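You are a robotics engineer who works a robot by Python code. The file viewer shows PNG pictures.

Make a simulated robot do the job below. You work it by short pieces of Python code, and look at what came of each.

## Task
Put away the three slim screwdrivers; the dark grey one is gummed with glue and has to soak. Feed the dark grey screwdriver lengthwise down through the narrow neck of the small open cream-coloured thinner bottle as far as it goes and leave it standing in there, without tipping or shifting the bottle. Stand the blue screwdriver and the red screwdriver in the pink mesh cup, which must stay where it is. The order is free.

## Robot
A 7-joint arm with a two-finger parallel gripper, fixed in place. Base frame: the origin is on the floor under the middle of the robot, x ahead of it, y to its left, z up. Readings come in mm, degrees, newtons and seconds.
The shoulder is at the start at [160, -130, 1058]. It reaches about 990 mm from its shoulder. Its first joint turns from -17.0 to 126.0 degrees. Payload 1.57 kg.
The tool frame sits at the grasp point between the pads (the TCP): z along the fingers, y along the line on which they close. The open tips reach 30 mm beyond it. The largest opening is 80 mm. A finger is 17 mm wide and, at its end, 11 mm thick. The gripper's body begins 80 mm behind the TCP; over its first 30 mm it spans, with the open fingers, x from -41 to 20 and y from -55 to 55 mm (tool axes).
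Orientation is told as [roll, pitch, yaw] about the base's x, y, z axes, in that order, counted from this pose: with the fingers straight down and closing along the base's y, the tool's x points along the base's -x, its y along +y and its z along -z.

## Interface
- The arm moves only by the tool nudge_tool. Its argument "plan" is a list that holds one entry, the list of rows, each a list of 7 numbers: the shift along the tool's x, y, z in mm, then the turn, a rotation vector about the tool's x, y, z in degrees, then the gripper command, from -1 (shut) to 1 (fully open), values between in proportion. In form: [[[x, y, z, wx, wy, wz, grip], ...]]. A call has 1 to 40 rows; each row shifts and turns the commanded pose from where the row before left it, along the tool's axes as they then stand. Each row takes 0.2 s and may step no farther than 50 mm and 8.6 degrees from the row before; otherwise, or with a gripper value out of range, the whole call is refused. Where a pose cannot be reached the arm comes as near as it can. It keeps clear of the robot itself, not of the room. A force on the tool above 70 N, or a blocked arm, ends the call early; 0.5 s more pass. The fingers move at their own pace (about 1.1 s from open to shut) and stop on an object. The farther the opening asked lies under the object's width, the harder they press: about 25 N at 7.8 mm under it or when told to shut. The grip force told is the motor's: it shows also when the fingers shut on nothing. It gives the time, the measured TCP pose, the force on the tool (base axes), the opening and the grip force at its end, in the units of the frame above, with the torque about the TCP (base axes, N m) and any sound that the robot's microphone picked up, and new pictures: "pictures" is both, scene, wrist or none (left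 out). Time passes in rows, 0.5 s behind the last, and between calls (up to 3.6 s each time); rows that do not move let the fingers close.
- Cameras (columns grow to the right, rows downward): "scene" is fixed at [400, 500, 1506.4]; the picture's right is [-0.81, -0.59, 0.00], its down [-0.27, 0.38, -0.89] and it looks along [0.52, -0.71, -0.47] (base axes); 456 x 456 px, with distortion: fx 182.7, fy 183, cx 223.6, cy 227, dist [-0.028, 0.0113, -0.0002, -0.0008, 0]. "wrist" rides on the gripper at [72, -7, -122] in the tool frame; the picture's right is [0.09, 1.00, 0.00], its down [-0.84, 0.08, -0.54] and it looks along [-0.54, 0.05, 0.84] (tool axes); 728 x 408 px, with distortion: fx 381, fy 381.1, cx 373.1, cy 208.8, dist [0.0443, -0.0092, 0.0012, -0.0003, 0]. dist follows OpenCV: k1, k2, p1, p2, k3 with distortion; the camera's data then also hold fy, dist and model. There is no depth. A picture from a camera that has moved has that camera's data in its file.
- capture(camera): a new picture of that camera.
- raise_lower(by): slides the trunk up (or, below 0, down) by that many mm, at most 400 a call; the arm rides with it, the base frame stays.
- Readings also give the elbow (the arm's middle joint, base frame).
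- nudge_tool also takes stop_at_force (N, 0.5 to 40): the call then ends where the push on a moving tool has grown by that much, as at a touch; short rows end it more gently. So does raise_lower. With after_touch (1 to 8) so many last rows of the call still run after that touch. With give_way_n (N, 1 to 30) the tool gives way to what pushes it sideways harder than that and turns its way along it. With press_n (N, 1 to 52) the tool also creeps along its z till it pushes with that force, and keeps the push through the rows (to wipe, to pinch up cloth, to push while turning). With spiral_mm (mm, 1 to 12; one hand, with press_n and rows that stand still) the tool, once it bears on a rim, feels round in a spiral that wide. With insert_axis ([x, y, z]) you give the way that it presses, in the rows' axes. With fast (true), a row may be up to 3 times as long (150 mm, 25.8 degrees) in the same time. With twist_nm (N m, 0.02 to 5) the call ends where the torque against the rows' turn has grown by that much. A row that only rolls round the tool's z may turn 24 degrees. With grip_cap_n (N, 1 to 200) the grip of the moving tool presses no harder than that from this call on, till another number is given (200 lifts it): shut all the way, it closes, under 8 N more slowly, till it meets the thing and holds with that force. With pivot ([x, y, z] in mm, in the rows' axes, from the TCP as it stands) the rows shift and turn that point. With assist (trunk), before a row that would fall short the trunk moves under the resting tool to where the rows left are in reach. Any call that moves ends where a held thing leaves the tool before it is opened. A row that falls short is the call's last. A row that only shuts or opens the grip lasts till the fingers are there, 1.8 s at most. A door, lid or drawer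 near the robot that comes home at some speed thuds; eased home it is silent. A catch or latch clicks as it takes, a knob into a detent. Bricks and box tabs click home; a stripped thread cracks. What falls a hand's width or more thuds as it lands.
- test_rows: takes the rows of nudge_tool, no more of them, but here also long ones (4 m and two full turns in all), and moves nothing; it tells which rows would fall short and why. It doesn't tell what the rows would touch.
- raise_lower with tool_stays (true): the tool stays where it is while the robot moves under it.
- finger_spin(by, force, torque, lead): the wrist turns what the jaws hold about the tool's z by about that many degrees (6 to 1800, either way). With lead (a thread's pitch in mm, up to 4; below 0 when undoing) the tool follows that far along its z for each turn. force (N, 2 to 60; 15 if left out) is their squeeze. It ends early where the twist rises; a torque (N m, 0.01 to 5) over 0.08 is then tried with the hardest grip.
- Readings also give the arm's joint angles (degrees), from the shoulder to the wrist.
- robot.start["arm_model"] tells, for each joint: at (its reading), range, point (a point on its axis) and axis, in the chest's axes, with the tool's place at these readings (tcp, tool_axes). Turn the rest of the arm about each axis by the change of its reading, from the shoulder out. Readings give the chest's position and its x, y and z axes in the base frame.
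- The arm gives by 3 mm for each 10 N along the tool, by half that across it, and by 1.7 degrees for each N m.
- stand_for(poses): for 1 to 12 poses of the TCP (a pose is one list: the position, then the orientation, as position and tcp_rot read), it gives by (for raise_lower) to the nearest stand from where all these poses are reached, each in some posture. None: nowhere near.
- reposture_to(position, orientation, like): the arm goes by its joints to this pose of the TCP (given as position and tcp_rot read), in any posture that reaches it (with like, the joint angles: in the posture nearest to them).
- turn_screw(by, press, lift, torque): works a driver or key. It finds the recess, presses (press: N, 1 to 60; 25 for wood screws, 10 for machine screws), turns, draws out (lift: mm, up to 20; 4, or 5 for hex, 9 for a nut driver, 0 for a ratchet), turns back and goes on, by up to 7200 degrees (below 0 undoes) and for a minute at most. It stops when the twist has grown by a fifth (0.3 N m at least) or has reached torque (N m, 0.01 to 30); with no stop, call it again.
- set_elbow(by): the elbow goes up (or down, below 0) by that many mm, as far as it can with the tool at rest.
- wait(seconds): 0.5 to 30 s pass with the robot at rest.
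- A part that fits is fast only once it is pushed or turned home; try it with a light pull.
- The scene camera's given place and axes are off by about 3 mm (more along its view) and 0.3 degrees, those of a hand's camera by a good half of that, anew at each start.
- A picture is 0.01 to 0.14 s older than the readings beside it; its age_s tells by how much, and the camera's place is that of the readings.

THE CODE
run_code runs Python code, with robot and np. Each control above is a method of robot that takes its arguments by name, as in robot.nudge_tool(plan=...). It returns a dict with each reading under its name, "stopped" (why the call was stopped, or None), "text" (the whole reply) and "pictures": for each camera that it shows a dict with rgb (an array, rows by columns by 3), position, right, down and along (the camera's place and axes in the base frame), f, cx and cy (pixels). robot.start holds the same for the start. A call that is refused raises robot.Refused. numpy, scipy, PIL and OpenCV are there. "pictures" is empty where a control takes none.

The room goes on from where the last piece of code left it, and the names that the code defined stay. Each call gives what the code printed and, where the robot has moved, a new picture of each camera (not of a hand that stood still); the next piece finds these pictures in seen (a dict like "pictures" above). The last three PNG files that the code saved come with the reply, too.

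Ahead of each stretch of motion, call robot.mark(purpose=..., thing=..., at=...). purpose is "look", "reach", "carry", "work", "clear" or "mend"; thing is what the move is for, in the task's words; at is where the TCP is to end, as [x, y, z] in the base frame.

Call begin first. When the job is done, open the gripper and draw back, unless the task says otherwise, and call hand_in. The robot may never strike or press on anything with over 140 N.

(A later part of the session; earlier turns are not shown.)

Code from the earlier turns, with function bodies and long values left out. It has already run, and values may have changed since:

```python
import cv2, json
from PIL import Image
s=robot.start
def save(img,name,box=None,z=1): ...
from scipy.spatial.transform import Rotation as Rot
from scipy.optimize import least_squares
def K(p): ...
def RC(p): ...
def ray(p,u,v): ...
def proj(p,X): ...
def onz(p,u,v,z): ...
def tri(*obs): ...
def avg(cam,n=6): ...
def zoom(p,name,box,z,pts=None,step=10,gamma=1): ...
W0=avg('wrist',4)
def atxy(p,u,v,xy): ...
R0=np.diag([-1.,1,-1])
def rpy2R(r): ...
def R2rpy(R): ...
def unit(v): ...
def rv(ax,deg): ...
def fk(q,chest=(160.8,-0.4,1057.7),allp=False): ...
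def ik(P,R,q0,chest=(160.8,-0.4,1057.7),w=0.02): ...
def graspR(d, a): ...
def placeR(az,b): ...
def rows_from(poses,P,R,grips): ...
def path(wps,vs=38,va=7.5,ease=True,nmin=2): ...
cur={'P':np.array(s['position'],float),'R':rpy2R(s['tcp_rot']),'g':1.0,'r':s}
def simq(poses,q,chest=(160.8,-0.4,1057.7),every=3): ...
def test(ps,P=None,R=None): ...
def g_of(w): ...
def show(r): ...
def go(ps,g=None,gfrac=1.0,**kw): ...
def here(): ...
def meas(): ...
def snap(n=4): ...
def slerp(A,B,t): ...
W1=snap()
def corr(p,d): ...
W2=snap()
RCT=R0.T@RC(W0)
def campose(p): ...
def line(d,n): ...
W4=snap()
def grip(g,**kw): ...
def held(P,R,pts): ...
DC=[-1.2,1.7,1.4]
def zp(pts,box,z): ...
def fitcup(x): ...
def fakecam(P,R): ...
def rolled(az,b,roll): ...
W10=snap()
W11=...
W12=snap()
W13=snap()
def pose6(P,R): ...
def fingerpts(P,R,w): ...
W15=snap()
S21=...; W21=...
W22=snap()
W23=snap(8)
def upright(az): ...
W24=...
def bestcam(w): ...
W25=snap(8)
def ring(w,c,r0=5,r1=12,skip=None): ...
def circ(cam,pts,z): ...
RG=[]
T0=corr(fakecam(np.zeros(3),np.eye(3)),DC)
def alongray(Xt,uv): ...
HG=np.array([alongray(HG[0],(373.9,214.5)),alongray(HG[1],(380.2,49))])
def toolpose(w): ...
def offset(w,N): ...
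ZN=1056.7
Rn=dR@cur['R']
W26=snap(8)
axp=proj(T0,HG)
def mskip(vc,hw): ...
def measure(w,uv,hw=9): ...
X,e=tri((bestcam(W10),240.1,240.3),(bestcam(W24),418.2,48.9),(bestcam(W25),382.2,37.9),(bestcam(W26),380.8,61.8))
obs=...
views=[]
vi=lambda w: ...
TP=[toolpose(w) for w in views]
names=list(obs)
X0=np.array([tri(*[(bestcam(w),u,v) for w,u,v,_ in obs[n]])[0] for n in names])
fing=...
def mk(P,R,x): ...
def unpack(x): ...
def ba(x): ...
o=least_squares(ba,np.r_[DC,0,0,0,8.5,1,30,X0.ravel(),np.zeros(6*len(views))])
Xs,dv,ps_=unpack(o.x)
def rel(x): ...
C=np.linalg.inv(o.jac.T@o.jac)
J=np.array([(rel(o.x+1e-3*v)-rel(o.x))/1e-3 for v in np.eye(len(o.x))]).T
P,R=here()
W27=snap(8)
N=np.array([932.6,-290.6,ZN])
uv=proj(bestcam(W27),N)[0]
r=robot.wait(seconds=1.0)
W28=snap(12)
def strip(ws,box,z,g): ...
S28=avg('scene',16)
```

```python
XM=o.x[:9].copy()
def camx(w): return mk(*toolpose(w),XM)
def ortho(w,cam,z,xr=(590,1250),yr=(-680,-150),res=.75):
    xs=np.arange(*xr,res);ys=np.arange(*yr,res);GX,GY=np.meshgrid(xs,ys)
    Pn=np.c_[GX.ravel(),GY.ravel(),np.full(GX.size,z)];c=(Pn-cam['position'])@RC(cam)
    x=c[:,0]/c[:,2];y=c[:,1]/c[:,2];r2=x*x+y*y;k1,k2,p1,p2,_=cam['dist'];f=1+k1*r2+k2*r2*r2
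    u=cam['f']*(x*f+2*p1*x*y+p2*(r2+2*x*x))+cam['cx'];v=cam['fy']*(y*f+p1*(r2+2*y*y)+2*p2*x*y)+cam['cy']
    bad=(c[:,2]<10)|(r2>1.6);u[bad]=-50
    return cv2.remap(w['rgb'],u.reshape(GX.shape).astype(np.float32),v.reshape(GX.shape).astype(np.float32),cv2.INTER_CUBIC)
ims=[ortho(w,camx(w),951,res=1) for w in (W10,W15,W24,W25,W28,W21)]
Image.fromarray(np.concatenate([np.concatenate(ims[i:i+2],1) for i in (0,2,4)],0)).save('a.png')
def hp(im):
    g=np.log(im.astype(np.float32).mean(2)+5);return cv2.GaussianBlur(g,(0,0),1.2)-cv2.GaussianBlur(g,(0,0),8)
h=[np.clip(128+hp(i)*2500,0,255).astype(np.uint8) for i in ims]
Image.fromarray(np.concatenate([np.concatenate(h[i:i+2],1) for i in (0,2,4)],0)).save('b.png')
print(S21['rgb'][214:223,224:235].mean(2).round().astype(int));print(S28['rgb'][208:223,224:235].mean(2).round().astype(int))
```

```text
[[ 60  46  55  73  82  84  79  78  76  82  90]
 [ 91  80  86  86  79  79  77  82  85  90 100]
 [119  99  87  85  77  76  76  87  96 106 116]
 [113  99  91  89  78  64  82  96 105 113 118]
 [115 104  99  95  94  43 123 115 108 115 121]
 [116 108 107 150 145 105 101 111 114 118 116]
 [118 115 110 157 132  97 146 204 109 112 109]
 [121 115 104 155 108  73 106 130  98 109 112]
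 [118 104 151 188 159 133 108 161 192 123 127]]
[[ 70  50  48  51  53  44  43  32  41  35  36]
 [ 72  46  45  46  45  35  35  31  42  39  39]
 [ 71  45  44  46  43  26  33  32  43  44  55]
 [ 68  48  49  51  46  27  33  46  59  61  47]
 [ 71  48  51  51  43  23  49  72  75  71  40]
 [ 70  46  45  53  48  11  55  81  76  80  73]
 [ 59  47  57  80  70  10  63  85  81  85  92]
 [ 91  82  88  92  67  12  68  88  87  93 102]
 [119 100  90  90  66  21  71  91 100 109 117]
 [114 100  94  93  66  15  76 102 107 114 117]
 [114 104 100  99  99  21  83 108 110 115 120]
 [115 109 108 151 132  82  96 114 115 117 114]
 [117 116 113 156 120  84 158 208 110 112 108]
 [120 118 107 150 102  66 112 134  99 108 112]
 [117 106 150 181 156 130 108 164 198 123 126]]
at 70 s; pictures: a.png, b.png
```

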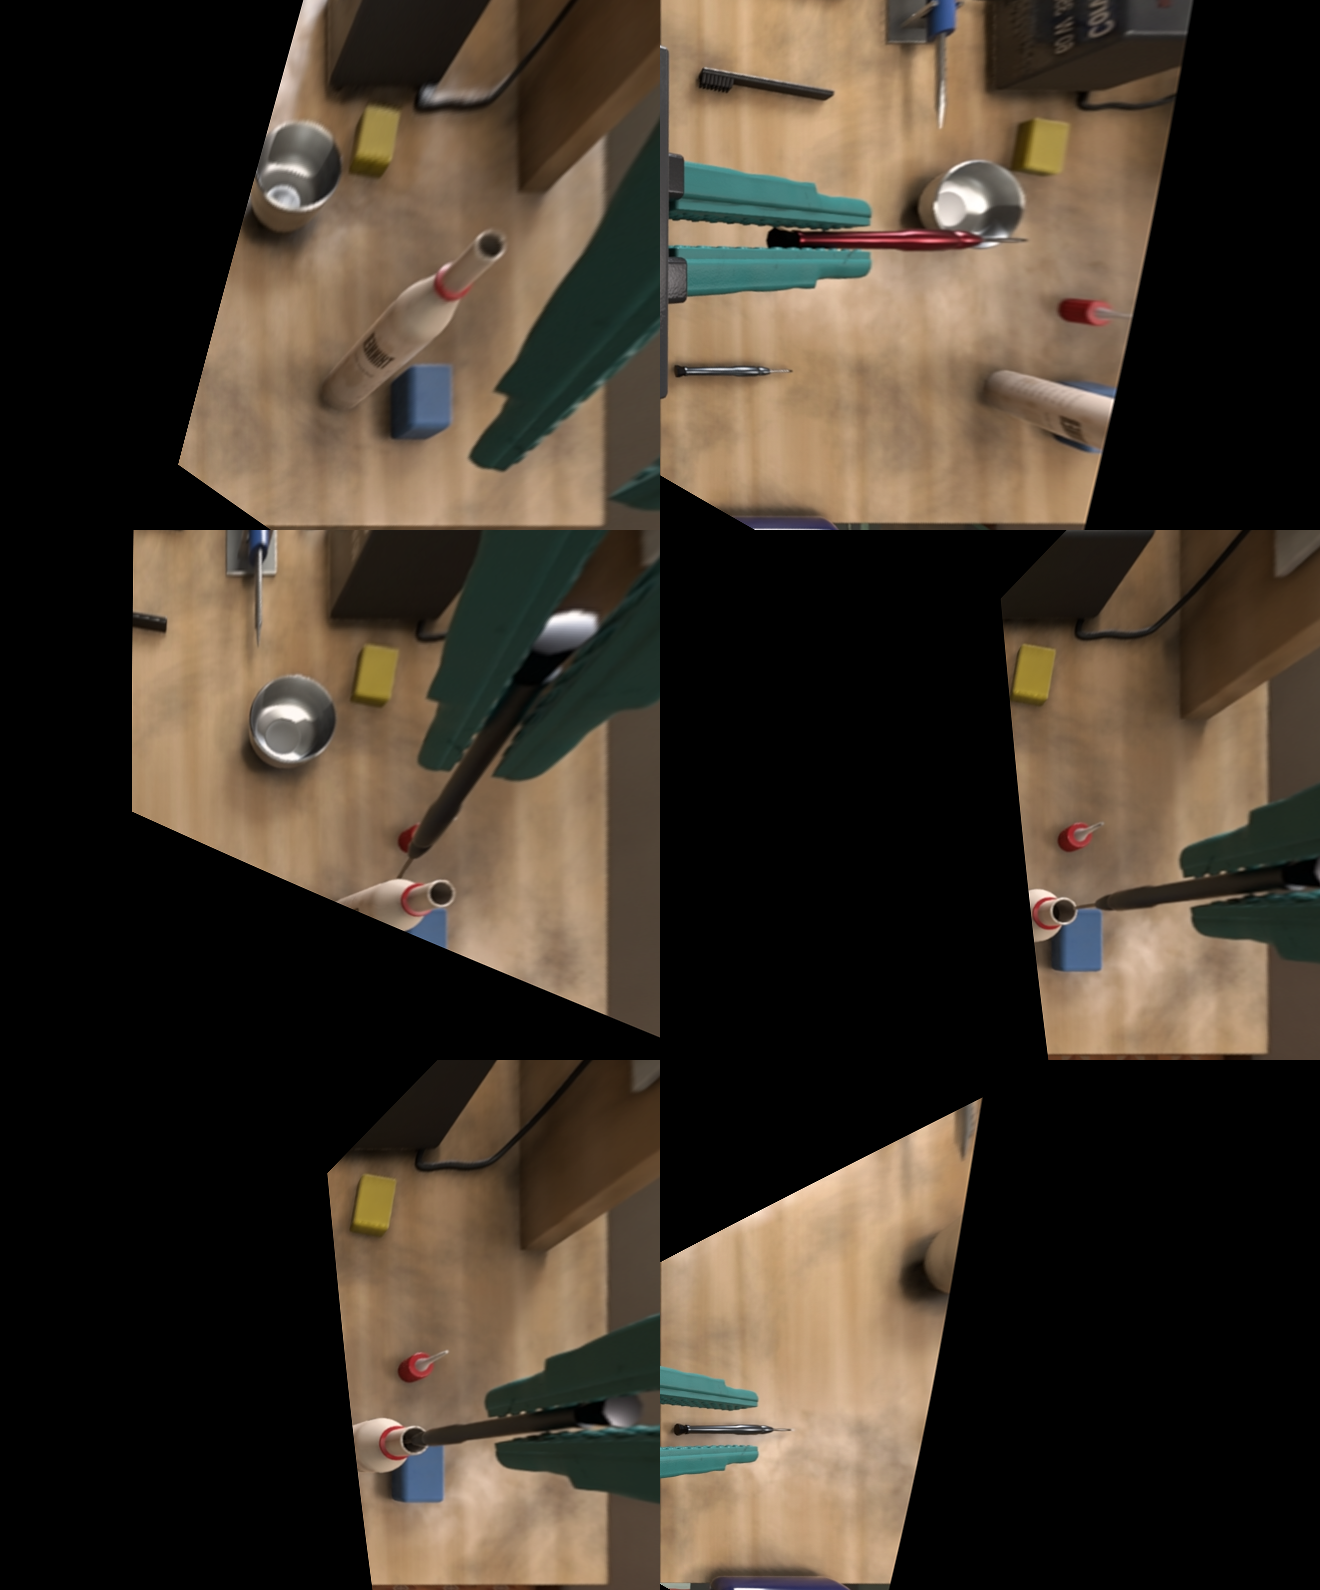

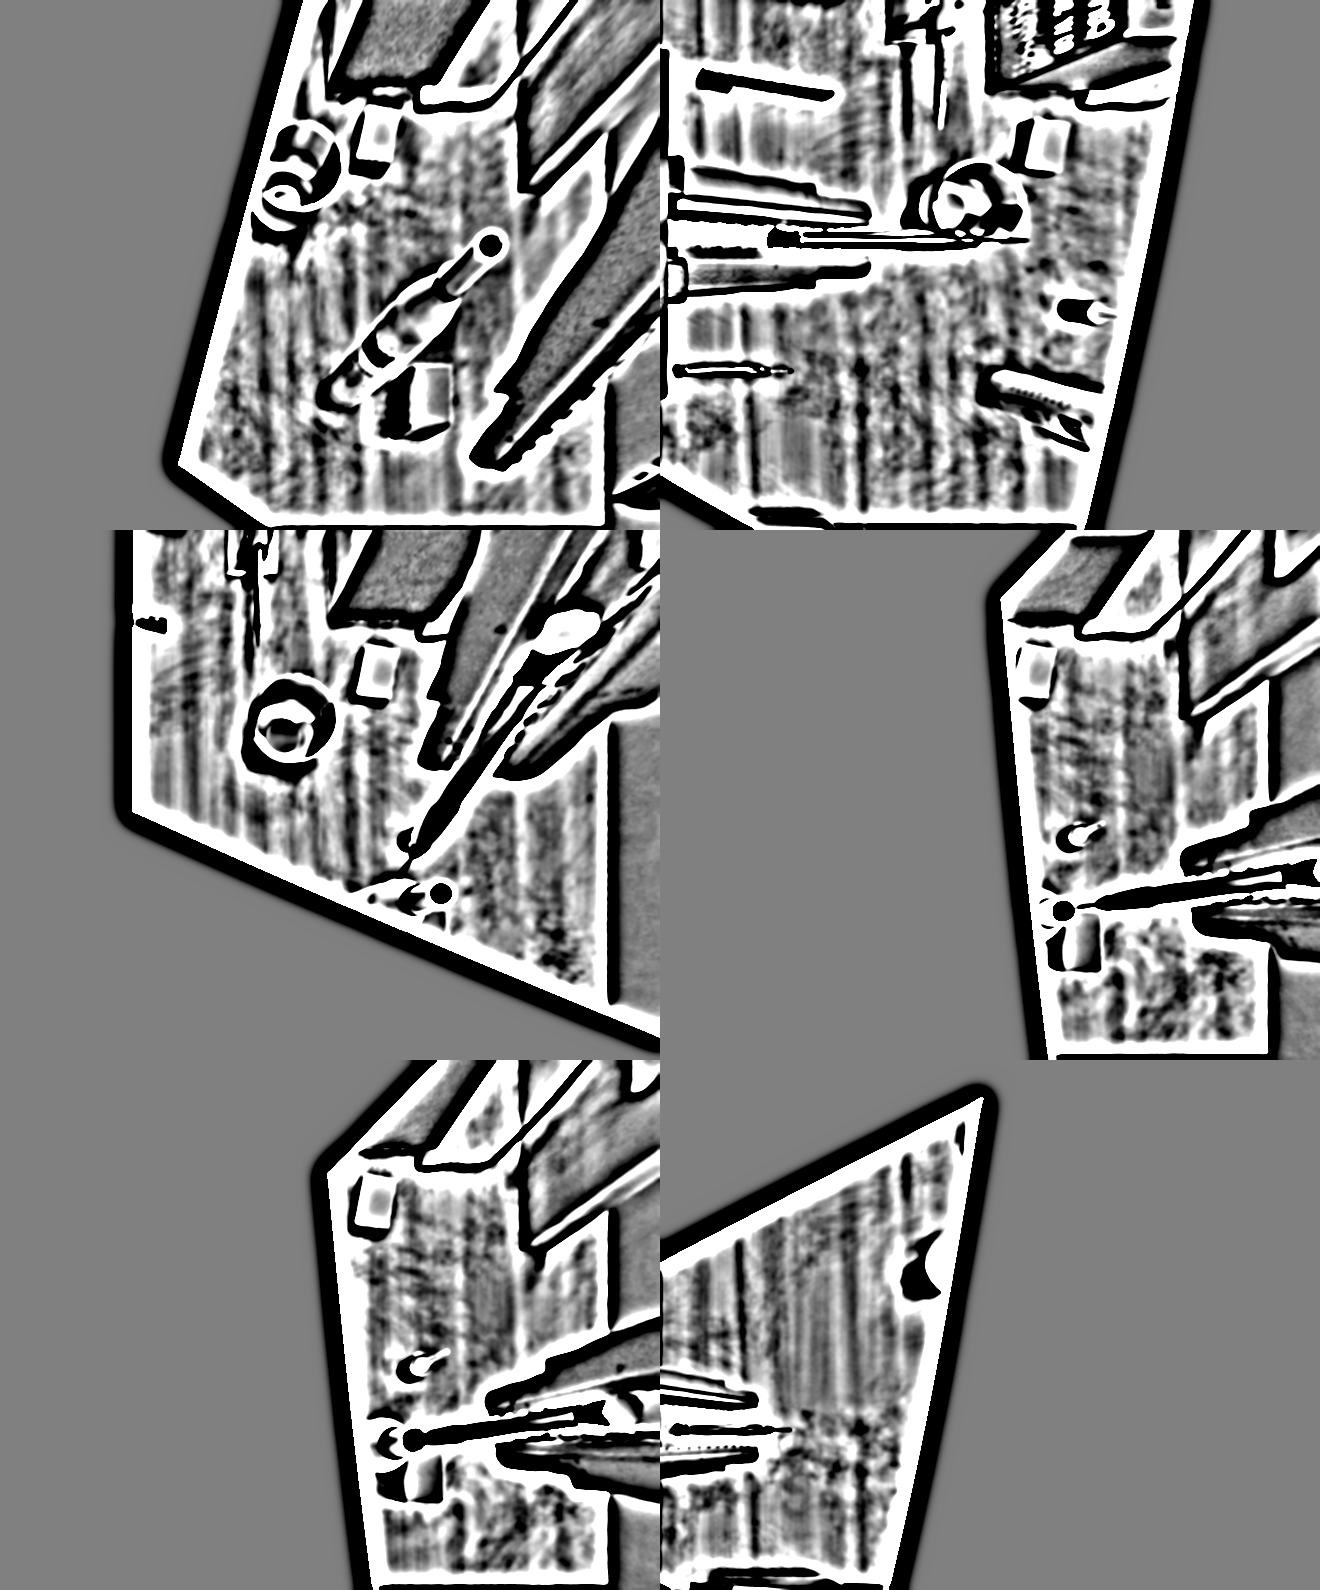

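```python
import time,itertools
t0=time.time()
W27b=dict(W28)
obs['neck']=[(W10,240.1,240.3,.25),(W24,418.2,48.9,.2),(W25,382.2,38.1,.2),(W26,380.8,62.0,.2)]
# centres from the fitted circles
def ctr(w,pts):
    c=circ(bestcam(w),pts,ZN)[0];return proj(bestcam(w),[c[0],c[1],ZN])[0]
measure(W28,(379,73.3),12)
obs['neck']=[(w,*ctr(w,p),.2) for w,p in ((W10,RG[0][1]),(W24,RG[1][1]),(W25,RG[2][1]),(W26,W26['ring'][0]))]
uv28=ctr(W28,W28['ring'][0]);print([o_[1:3] for o_ in obs['neck']],uv28)
if not any(v is W28 for v in views): views.append(W28)
TP=[toolpose(w) for w in views]
WV=[W0,W10,W11,W12,W13,W15,W21,W22,W24,W25,W26,W28]
XR,YR=(590,1200),(-680,-150)
def prep(w):
    im=ortho(w,camx(w),951,XR,YR,1.).astype(np.float32);g=np.log(im.mean(2)+5)
    r_,g_,b_=im[...,0]+1,im[...,1]+1,im[...,2]+1
    ok=(r_/g_>1.08)&(r_/g_<1.42)&(g_/b_>1.08)&(g_/b_<1.6)&(r_>85)
    gs=cv2.GaussianBlur(g,(0,0),1.);gy,gx=np.gradient(gs);ok&=np.hypot(gx,gy)<.022
    ok=cv2.erode(ok.astype(np.uint8),np.ones((7,7),np.uint8)).astype(np.float32)
    h=gs-cv2.GaussianBlur(g*ok,(0,0),5)/(cv2.GaussianBlur(ok,(0,0),5)+1e-6)
    return h.astype(np.float32),cv2.erode(ok,np.ones((7,7),np.uint8))
PR=[prep(w) for w in WV];H=16
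def matches(i,j):
    (a,ma),(b,mb)=PR[i],PR[j];m=ma*mb;out=[]
    for y in range(H+5,a.shape[0]-H-5,14):
        for x in range(H+5,a.shape[1]-H-5,14):
            mm=m[y-H:y+H+1,x-H:x+H+1]>0
            if mm.mean()<.85: continue
            A=a[y-H:y+H+1,x-H:x+H+1];gy,gx=np.gradient(A);d=np.zeros(2)
            for it in range(12):
                B=cv2.getRectSubPix(b,(2*H+1,2*H+1),(x+d[0],y+d[1]));hy,hx=np.gradient(B);k=A[mm].std()/B[mm].std()
                J=np.c_[(gx+k*hx)[mm],(gy+k*hy)[mm]]/2;e=(A[mm]-A[mm].mean())-k*(B[mm]-B[mm].mean())
                d+=np.linalg.solve(J.T@J,J.T@e)
                if abs(d).max()>5: break
            n=np.corrcoef(A[mm],B[mm])[0,1]
            if n>.85 and abs(d).max()<5:
                Cv=np.linalg.inv(J.T@J)*e.var()*120+np.eye(2)*.2**2
                out.append((x+XR[0],y+YR[0],*d,np.linalg.cholesky(np.linalg.inv(Cv)).T))
    if not out: return None
    pa=np.array([[o_[0],o_[1],951] for o_ in out],float);pb=pa+np.array([[o_[2],o_[3],0] for o_ in out])
    ca,cb=camx(WV[i]),camx(WV[j])
    return (vi(WV[i]),vi(WV[j]),(pa-ca['position'])@RC(ca),(pb-cb['position'])@RC(cb),np.array([o_[4] for o_ in out]))
M=[m for m in (matches(i,j) for i,j in itertools.combinations(range(len(WV)),2)) if m]
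print([(m[0],m[1],len(m[2])) for m in M],time.time()-t0)
```

```text
(array([ 933.29, -289.82,    7.97]), np.float64(0.08710604768282224)) (array([ 933.25, -289.79,    8.66]), np.float64(0.4610674939432182))
tip [ 932.91 -289.38 1034.43] depth 22.3 lean deg [-0.12  0.29] neck-axis [ 0.34 -0.32]
[(np.float64(240.40661680871494), np.float64(240.44207532655037)), (np.float64(418.0402180574545), np.float64(49.211136072706495)), (np.float64(382.22688781741033), np.float64(38.30075381363713)), (np.float64(380.8526368077805), np.float64(62.223144126694166))] [378.76  73.65]
[(4, 0, 24), (4, 5, 62), (4, 10, 56), (4, 6, 53), (4, 7, 44), (4, 8, 95), (4, 9, 66), (4, 1, 44), (0, 5, 4), (0, 7, 57), (0, 8, 8), (0, 1, 37), (0, 2, 21), (0, 3, 20), (0, 14, 23), (5, 10, 76), (5, 6, 69), (5, 7, 114), (5, 8, 75), (5, 9, 38), (5, 1, 60), (10, 6, 100), (10, 7, 40), (10, 8, 48), (10, 9, 38), (10, 1, 30), (6, 7, 36), (6, 8, 42), (6, 9, 32), (6, 1, 24), (7, 8, 54), (7, 9, 21), (7, 1, 38), (7, 2, 21), (7, 3, 21), (7, 14, 20), (8, 9, 126), (8, 1, 53), (9, 1, 25), (1, 2, 21), (1, 3, 15), (1, 14, 13), (2, 3, 81), (2, 14, 80), (3, 14, 86)] 4.239428758621216
at 70 s; pictures: none, as the robot has not moved
```

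```python
RCT=Rot.from_matrix(RCT).as_matrix()
def gp(c,dc,z):
    d=dc@RC(c).T;return c['position'][:2]+d[:,:2]*((z-c['position'][2])/d[:,2])[:,None]
def ba2(xx):
    x,zt=xx[:-1],xx[-1];Xs,dv,ps_=unpack(x);cams=[mk(P,R,x) for P,R in ps_]
    e=[ba(x),(Xs[1:5,2]-zt-4.9)/.7]
    for i,j,a,b,Wt in M: e.append(np.einsum('nij,nj->ni',Wt,gp(cams[i],a,zt)-gp(cams[j],b,zt)).ravel())
    return np.concatenate(e)
t0=time.time()
o2=least_squares(ba2,np.r_[o.x,np.zeros(6),951],loss='soft_l1',max_nfev=25,x_scale='jac')
Xs,dv,ps_=unpack(o2.x[:-1]);print('mount',o2.x[:9],'zt',o2.x[-1],'rms',np.sqrt((o2.fun**2).mean()),np.median(abs(o2.fun)),time.time()-t0);print(dict(zip(names,Xs.round(1).tolist())))
print(dv.round(2))
for w,u,v,_ in obs['neck']+[(W28,*uv28,0)]: print(proj(mk(*ps_[vi(w)],o2.x),Xs[0])[0]-[u,v])
def rel2(xx,w):
    x=xx[:-1];Xs,dv,ps_=unpack(x);H=held(*ps_[vi(W22)],Xs[1:3]);c=mk(np.zeros(3),np.eye(3),x)
    for k,uv in enumerate(((373.9,214.5),(380.2,49))):
        o_,d_=ray(c,*uv);H[k]=o_+d_*(np.dot(H[k]-o_,d_)+.25)
    P,R=ps_[vi(w)];t=P+R@H[1];d_=R@unit(H[1]-H[0]);a=t+d_*(Xs[0][2]-t[2])/d_[2]
    return np.r_[(Xs[0]-a)[:2],Xs[0][2]-t[2],np.degrees(d_[:2])]
C=np.linalg.inv(o2.jac.T@o2.jac)
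for w in (W25,W26,W28):
    J=np.array([(rel2(o2.x+1e-3*v,w)-rel2(o2.x,w))/1e-3 for v in np.eye(len(o2.x))]).T
    print('neck-axis, depth, lean',rel2(o2.x,w),'+-',np.sqrt(np.diag(J@C@J.T)))
```

```text
mount [-0.83  0.23  1.58  0.01 -0.08 -0.06  8.18  0.96 30.02] zt 950.5386500928071 rms 0.41327514464463194 0.2344364939331246 4.069077730178833
{'neck': [931.2, -290.2, 1056.2], 'gcap': [604.5, -310.4, 955.8], 'gtip': [719.0, -310.3, 955.3], 'rcap': [604.8, -430.2, 955.6], 'rtip': [719.3, -430.0, 955.5], 'bcap': [547.4, 197.4, 955.6], 'bnose': [545.9, 104.6, 955.6]}
[[ 0.36 -0.36  0.61 -0.02  0.01 -0.03]
 [-0.5  -0.43 -0.07 -0.03  0.02 -0.04]
 [-0.08 -0.17 -0.35  0.09  0.08  0.04]
 [-0.    0.43 -0.1   0.08  0.07  0.01]
 [ 0.19 -0.45  0.25  0.01  0.12  0.04]
 [-0.87  0.16 -0.27 -0.05  0.06  0.05]
 [ 0.16  0.01 -0.05  0.03 -0.01  0.07]
 [ 0.8   0.82 -0.08  0.08  0.07  0.01]
 [ 0.33  0.26  0.47  0.    0.06 -0.03]
 [-0.02 -0.01  0.52  0.03 -0.    0.06]
 [ 0.   -0.17 -0.46 -0.03  0.04 -0.08]
 [-0.41  0.39  0.07  0.01  0.02 -0.02]
 [ 0.06 -0.13 -0.15  0.01 -0.    0.03]
 [ 0.38  0.15 -0.01  0.   -0.   -0.  ]
 [-0.65 -0.28 -0.14 -0.01  0.04  0.01]]
[0.07 0.  ]
[ 0.05 -0.03]
[-0.15 -0.07]
[0.05 0.01]
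[-0.42 -0.04]
neck-axis, depth, lean [  1.85   0.6  -13.92   0.25  -0.23] +- [0.39 0.14 0.59 0.19 0.06]
neck-axis, depth, lean [-1.63  0.9  15.23 -0.09  0.21] +- [0.35 0.11 0.58 0.18 0.06]
neck-axis, depth, lean [-0.47 -0.43 23.44 -0.07  0.17] +- [0.35 0.18 0.58 0.18 0.06]
at 70 s; pictures: none, as the robot has not moved
```

```python
r=robot.wait(seconds=3.0);print(r['text'])
zoom(W22,'a.png',(352,180,400,228),18,step=5,gamma=.4)
zoom(W23,'b.png',(352,180,400,228),18,step=5,gamma=.4)
zoom(W28,'c.png',(355,50,403,98),18,step=5,gamma=.7)
print(W28['rgb'][73,358:400].mean(1).round())
```

```text
time_s: 73.2
position: [919.4, -287.0, 1147.4]
tcp_rot: [0.4, -21.5, -12.3]
force: [0.8, -0.2, -0.4]
mean force: [0.08, -0.07, -0.02]
wrist_torque: [-0.02, 0.01, -0.02]
gripper_width: 9.1
grasp_force: 24.4
joint angles: [32.6, 59.6, 51.7, 55.9, -51.6, 60.8, 23.6]
elbow: [480.5, -296.4, 1387.4]
trunk travel left (down, up): [-778.0, 12.0]
chest position: [160.1, -0.2, 1202.1]
chest axes: [[1.0, 0.0, -0.0007], [0.0, 1.0, 0.0001], [0.0007, -0.0001, 1.0]]
[119. 119. 119. 129. 177. 214. 170.  90.  40.  33.  33.  32.  31.  30.  28.  30.  37.  38.  33.  31.  32.  33.  34.  35.  36.  39.  38.  28.  22.
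  24.  28.  31.  38.  46.  54.  86. 132. 148. 136. 111. 101. 103.]
at 73 s; pictures: scene, wrist, a.png, b.png, c.png
```

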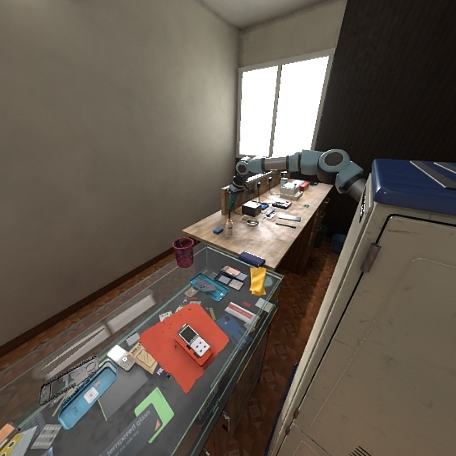

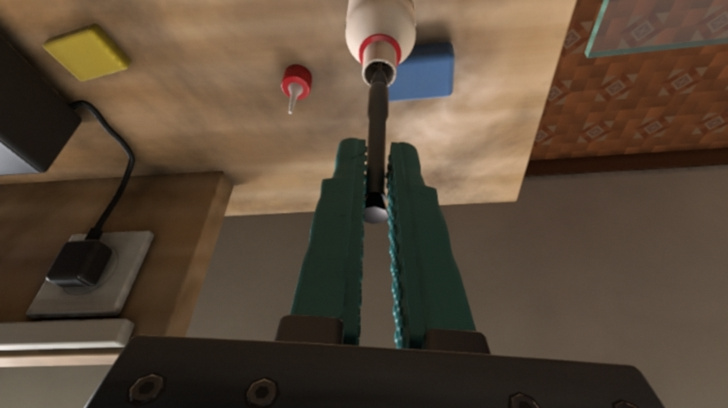

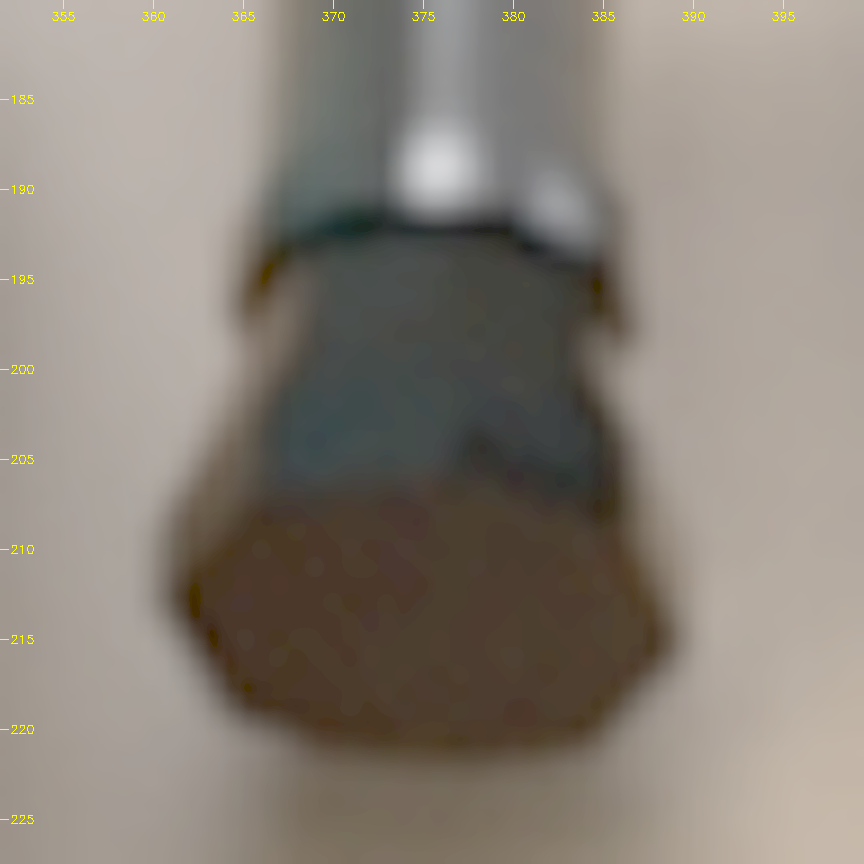

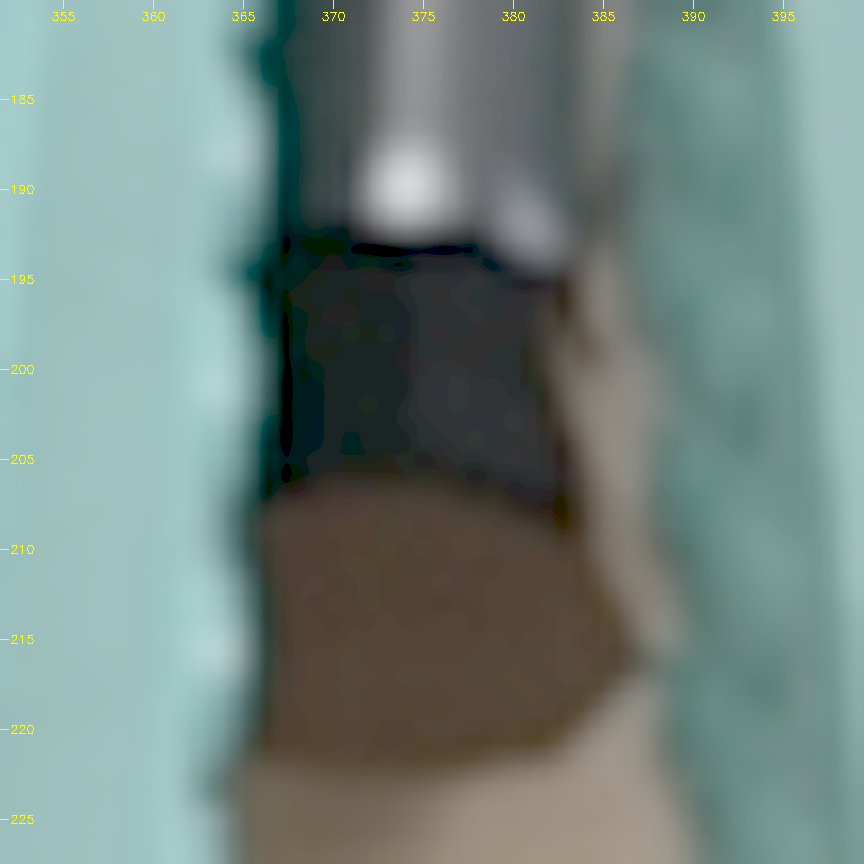

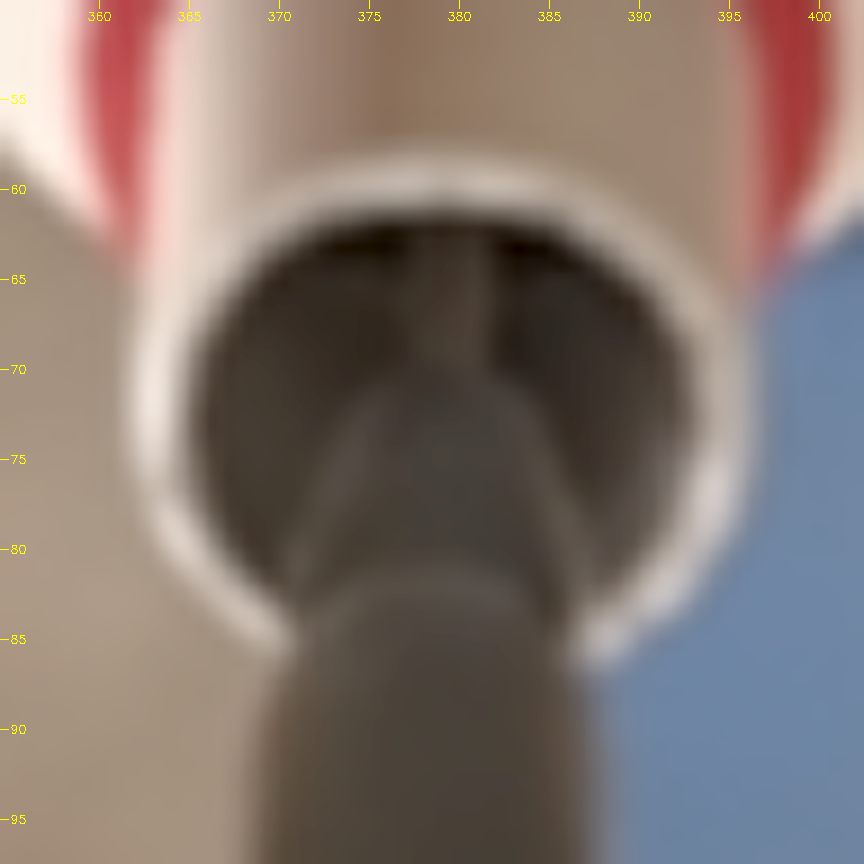

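```python
cur['R']=Rn;cur['P']=np.array([919.8,-286.6,1145.7])
P,R=here()
ps=[(P+np.array(d),R) for d in ([-.7,-.15,0],[-.75,-.15,-.8],[-.75,-.15,-1.8],[-.75,-.15,-2.8],[-.75,-.15,-3.8],[-.75,-.15,-4.9],[-.75,-.15,-6])]
r=go(ps,stop_at_force=2.0)
W29=snap(8);W29['C']=here()
CAM={id(w):mk(*ps_[vi(w)],o2.x) for w in views};NK=Xs[0].copy();ZT=o2.x[-1];XM=o2.x[:9].copy()
HH=held(*ps_[vi(W22)],Xs[1:3]);c=mk(np.zeros(3),np.eye(3),XM)
for k,uv in enumerate(((373.9,214.5),(380.2,49))):
    o_,d_=ray(c,*uv);HH[k]=o_+d_*(np.dot(HH[k]-o_,d_)+.25)
REF=[i for i,w in enumerate(WV) if any(w is v for v in (W10,W15,W24,W25,W26,W28))]
for i in REF: PR[i]=prep(WV[i])
def locate(w,hw=12):
    uv=proj(camx(w),NK)[0];measure(w,uv,hw);uv=ctr(w,w['ring'][0])
    views.append(w);WV.append(w);PR.append(prep(w))
    ms=[(WV[i],m) for i in REF for m in [matches(i,len(WV)-1)] if m]
    P0_,R0_=toolpose(w);out=None
    for wn in (0,1):
        pose=lambda x:(P0_+x[:3],Rot.from_rotvec(np.radians(x[3:])).as_matrix()@R0_)
        def f(x):
            c=mk(*pose(x),XM);e=[x/[.6,.6,.4,.07,.07,.07],wn*(proj(c,NK)[0]-uv)/.2]
            for wr,(i,j,a,b,Wt) in ms: e.append(np.einsum('nij,nj->ni',Wt,gp(CAM[id(wr)],a,ZT)-gp(c,b,ZT)).ravel())
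            return np.concatenate(e)
        x=least_squares(f,np.zeros(6),loss='soft_l1').x;P,R=pose(x)
        t=P+R@HH[1];d_=R@unit(HH[1]-HH[0]);a=t+d_*(NK[2]-t[2])/d_[2]
        print('use neck' if wn else 'grain only',sum(len(m[2]) for _,m in ms),'neck0-axis',(NK-a)[:2],'depth',round(NK[2]-t[2],1),'lean',np.degrees(d_[:2]),'neck moved',(onz(mk(P,R,XM),*uv,NK[2])-NK)[:2],'finger over rim',round((P+R@[8.5,0,30])[2]-NK[2],1))
        if not wn: w['pose']=(P,R)
    return uv
uv=locate(W29)
zoom(W29,'a.png',(335,35,425,135),10,step=5,gamma=.7,pts=[uv])
```

```text
stopped None | t 75.0 P [918.7, -288.5, 1141.5] rot [0.4, -21.5, -12.3] F [-0.9, 0.5, -0.1] T [0.02, 0.0, 0.0] w 9.1 gf 25.1
   q [32.6, 59.8, 51.4, 56.3, -51.7, 60.2, 23.8] chest [160.2, -0.2, 1202.1] {"joints allow a turn about the tool's z of": [190.0, -200.0]}
   err [-0.3 -1.8  1.8] [ 0.48 -0.18 -0.16]
(array([ 932.42, -290.6 ,    7.99]), np.float64(0.14769569231857158)) (array([ 932.38, -290.54,    8.69]), np.float64(0.4721407529529288))
tip [ 932.2  -290.42 1028.57] depth 28.1 lean deg [-0.19  0.29] neck-axis [ 0.12 -0.04]
grain only 310 neck0-axis [-0.36 -0.07] depth 29.0 lean [-0.08  0.19] neck moved [-0.09  0.11] finger over rim 54.5
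use neck 310 neck0-axis [-0.37 -0.02] depth 29.0 lean [-0.09  0.2 ] neck moved [-0.07  0.06] finger over rim 54.5
at 75 s; pictures: scene, wrist, a.png
```

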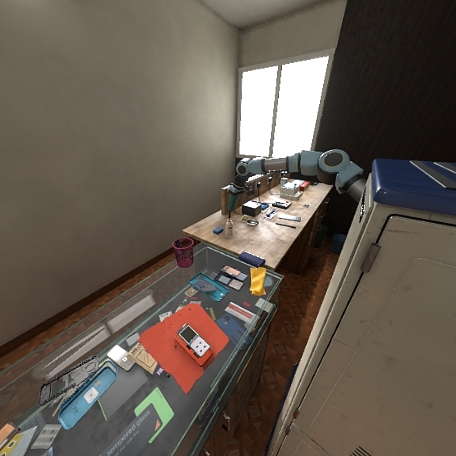

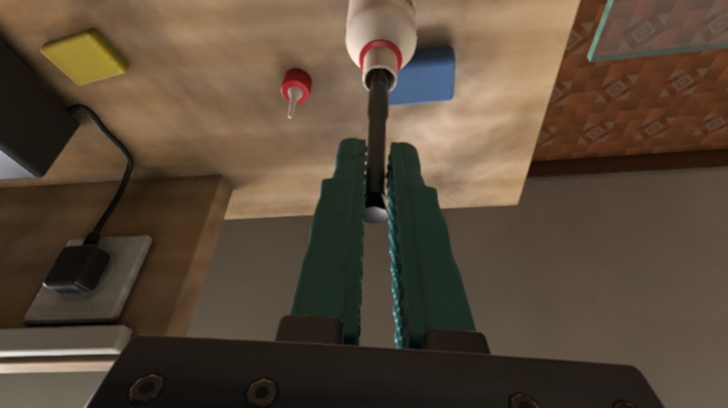

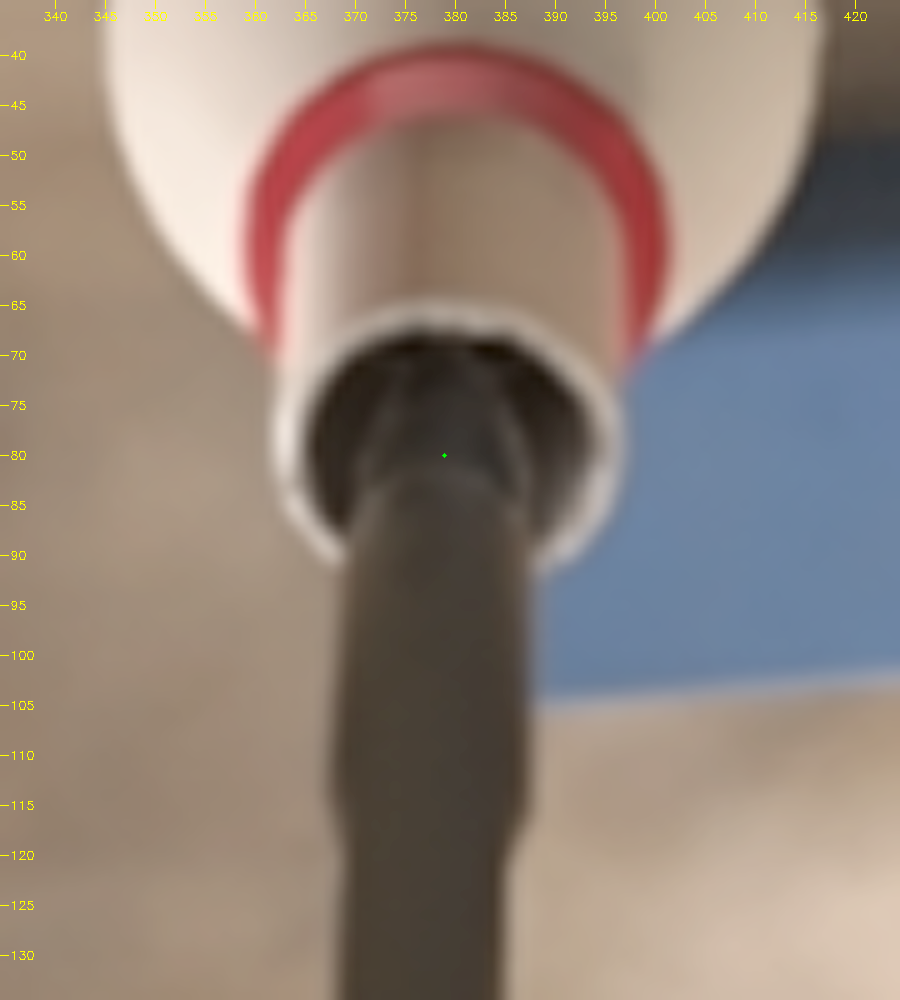

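```python
P,R=here()
r=go(path([here(),(P+[-.3,0,-4],R),(P+[-.35,0.05,-26],R)],vs=2.6),stop_at_force=2.2)
W30=snap(8);uv=locate(W30)
zoom(W30,'a.png',(330,55,430,165),9,step=5,gamma=.7,pts=[uv])
```

```text
stopped None | t 78.1 P [917.1, -287.9, 1115.3] rot [0.4, -21.5, -12.3] F [0.0, -0.1, 0.6] T [-0.01, -0.01, 0.0] w 9.1 gf 25.1
   q [32.9, 60.7, 50.0, 58.8, -52.3, 57.0, 25.2] chest [160.2, -0.2, 1202.1] {"joints allow a turn about the tool's z of": [190.0, -200.0]}
   err [-1.6 -1.2  1.6] [ 0.48 -0.18 -0.16]
(array([ 931.9 , -290.19,    7.97]), np.float64(0.11650015070393165)) (array([ 931.76, -290.16,    8.64]), np.float64(0.3820326214988833))
tip [ 930.62 -289.85 1001.4 ] depth 55.3 lean deg [-0.17  0.33] neck-axis [ 1.12 -0.03]
grain only 301 neck0-axis [ 0.85 -0.03] depth 55.8 lean [-0.09  0.22] neck moved [0.03 0.04] finger over rim 27.8
use neck 301 neck0-axis [ 0.85 -0.01] depth 55.8 lean [-0.08  0.23] neck moved [0.01 0.02] finger over rim 27.8
at 78 s; pictures: scene, wrist, a.png
```

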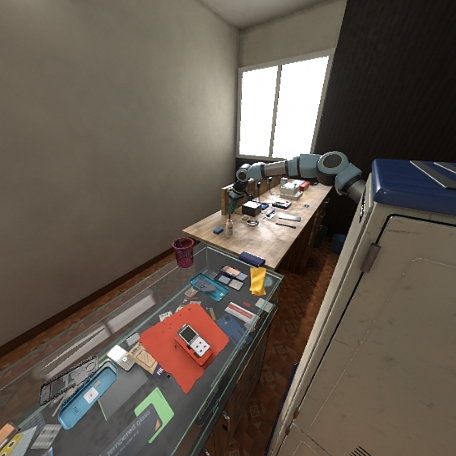

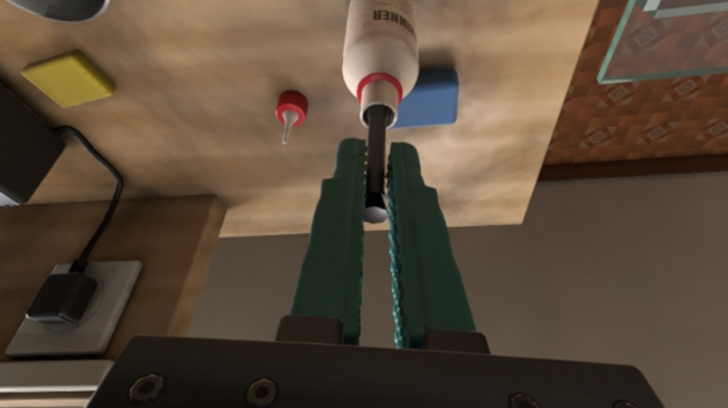

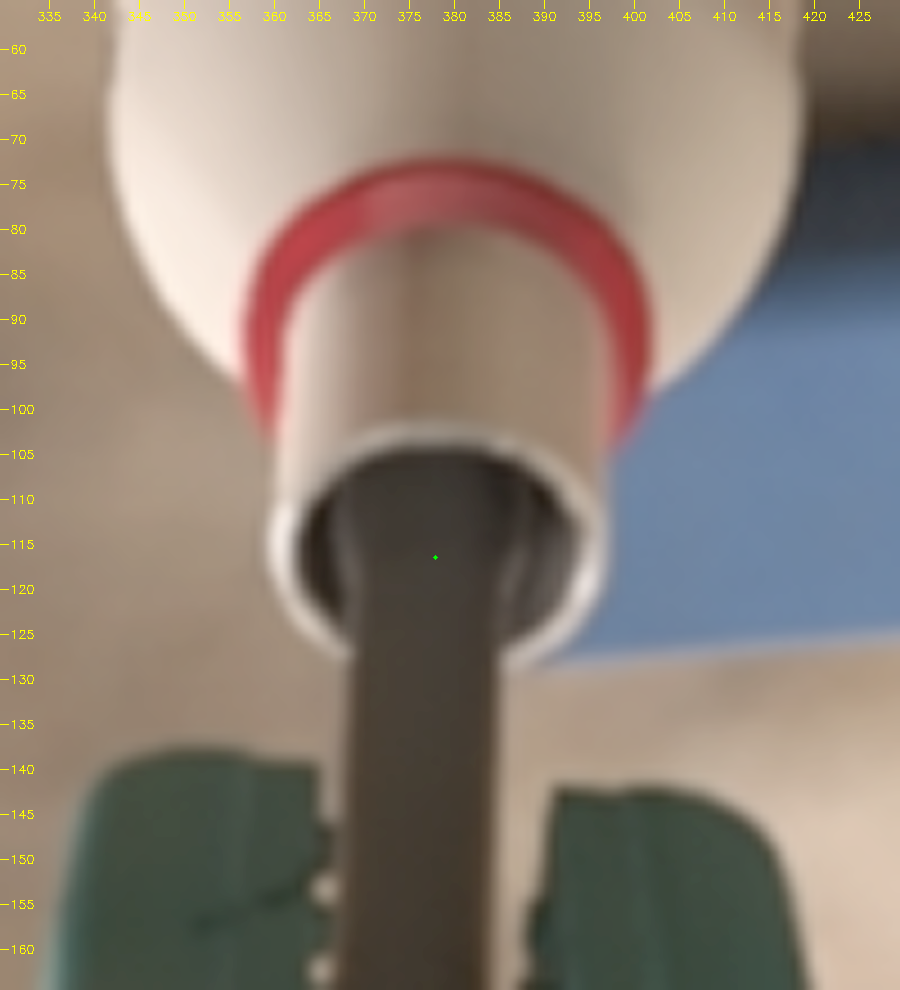

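```python
P,R=here()
r=go(path([here(),(P+[.6,0,-4],R),(P+[.95,0.05,-25.3],R)],vs=2.6),stop_at_force=2.2)
W31=snap(8)
try: uv=locate(W31,30)
except Exception as e: print(e)
P,R=toolpose(W31);print('finger over rim',(P+R@[8.5,0,30])[2]-NK[2],'tip',P+R@HH[1])
zoom(W31,'a.png',(325,90,430,230),8,step=5,gamma=.7,pts=proj(camx(W31),[NK]))
```

```text
stopped None | t 80.8 P [919.0, -287.5, 1090.9] rot [0.4, -21.5, -12.3] F [-0.8, 0.1, 0.0] T [0.02, -0.03, -0.02] w 9.1 gf 24.9
   q [32.6, 62.1, 48.7, 59.7, -52.9, 54.6, 26.0] chest [160.1, -0.2, 1202.1] {"joints allow a turn about the tool's z of": [190.0, -200.0]}
   err [-0.7 -0.9  2.5] [ 0.48 -0.18 -0.16]
(array([ 934.44, -291.45,    8.98]), np.float64(0.7543942608857298)) (array([ 932.47, -290.73,    9.02]), np.float64(1.1662162344446432))
tip [ 932.31 -289.85  977.89] depth 78.8 lean deg [-0.12  0.27] neck-axis [ 1.97 -1.23]
grain only 310 neck0-axis [-0.55 -0.1 ] depth 80.6 lean [-0.15  0.24] neck moved [ 0.95 -0.89] finger over rim 3.0
use neck 310 neck0-axis [-0.56 -0.22] depth 80.6 lean [-0.15  0.22] neck moved [ 0.93 -0.76] finger over rim 2.9
finger over rim 3.685951384858299 tip [ 931.72 -289.86  976.35]
at 81 s; pictures: scene, wrist, a.png
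```

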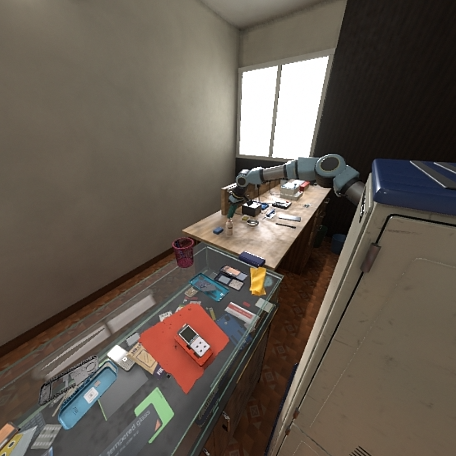

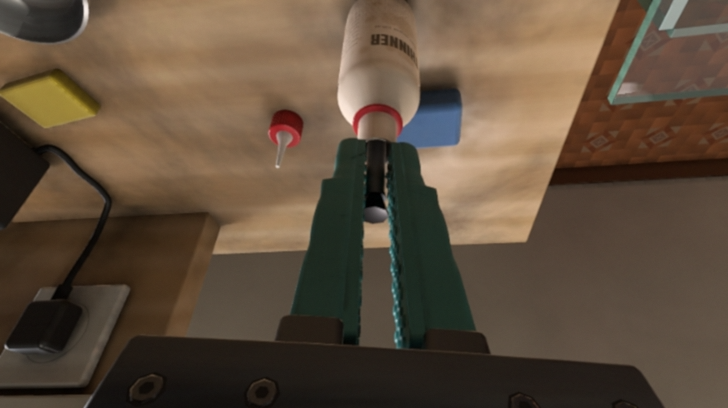

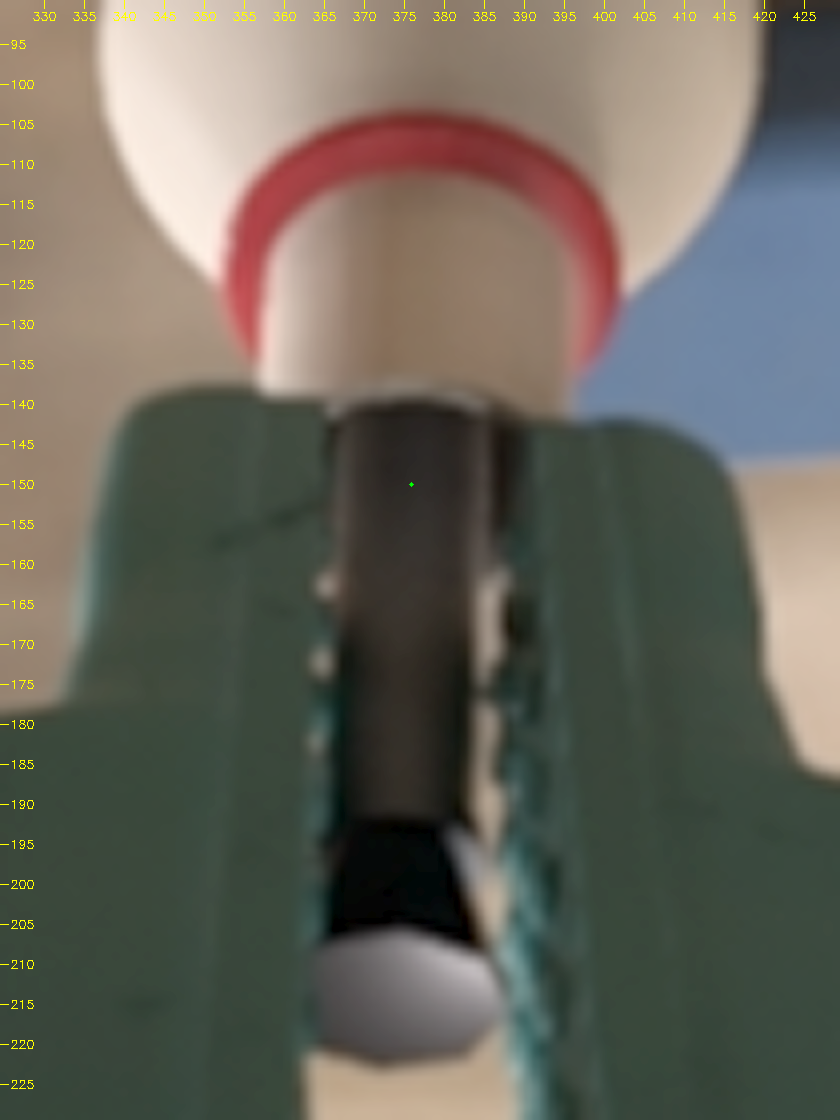

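```python
Pe=cur['P']+np.array([-95,20,75])
robot.mark(purpose='clear',thing='dark grey screwdriver',at=[*map(float,Pe)])
r=grip(g_of(28));print(r['text'])
W32=snap(8)
zoom(W32,'a.png',(325,90,430,200),9,step=5,gamma=.7,pts=proj(mk(*W31['pose'],XM),[NK+[0,0,z] for z in (0,5,10,15,20)]))
```

```text
stopped None | t 81.5 P [919.2, -287.5, 1090.9] rot [0.4, -21.5, -12.3] F [-0.2, -0.2, 0.7] T [-0.01, 0.0, -0.02] w 28.5 gf 0.2
   q [32.6, 62.1, 48.6, 59.6, -52.8, 54.7, 26.0] chest [160.1, -0.2, 1202.1] {'mean force': [0.23, -0.03, -0.35], "joints allow a turn about the tool's z of": [190.0, -200.0]}
time_s: 81.5
position: [919.2, -287.5, 1090.9]
tcp_rot: [0.4, -21.5, -12.3]
force: [-0.2, -0.2, 0.7]
mean force: [0.23, -0.03, -0.35]
wrist_torque: [-0.01, 0.0, -0.02]
gripper_width: 28.5
grasp_force: 0.2
joint angles: [32.6, 62.1, 48.6, 59.6, -52.8, 54.7, 26.0]
elbow: [484.7, -302.3, 1369.8]
joints allow a turn about the tool's z of: [190.0, -200.0]
trunk travel left (down, up): [-778.0, 12.0]
chest position: [160.1, -0.2, 1202.1]
chest axes: [[1.0, 0.0, -0.0007], [0.0, 1.0, 0.0001], [0.0007, -0.0001, 1.0]]
at 82 s; pictures: scene, wrist, a.png
```

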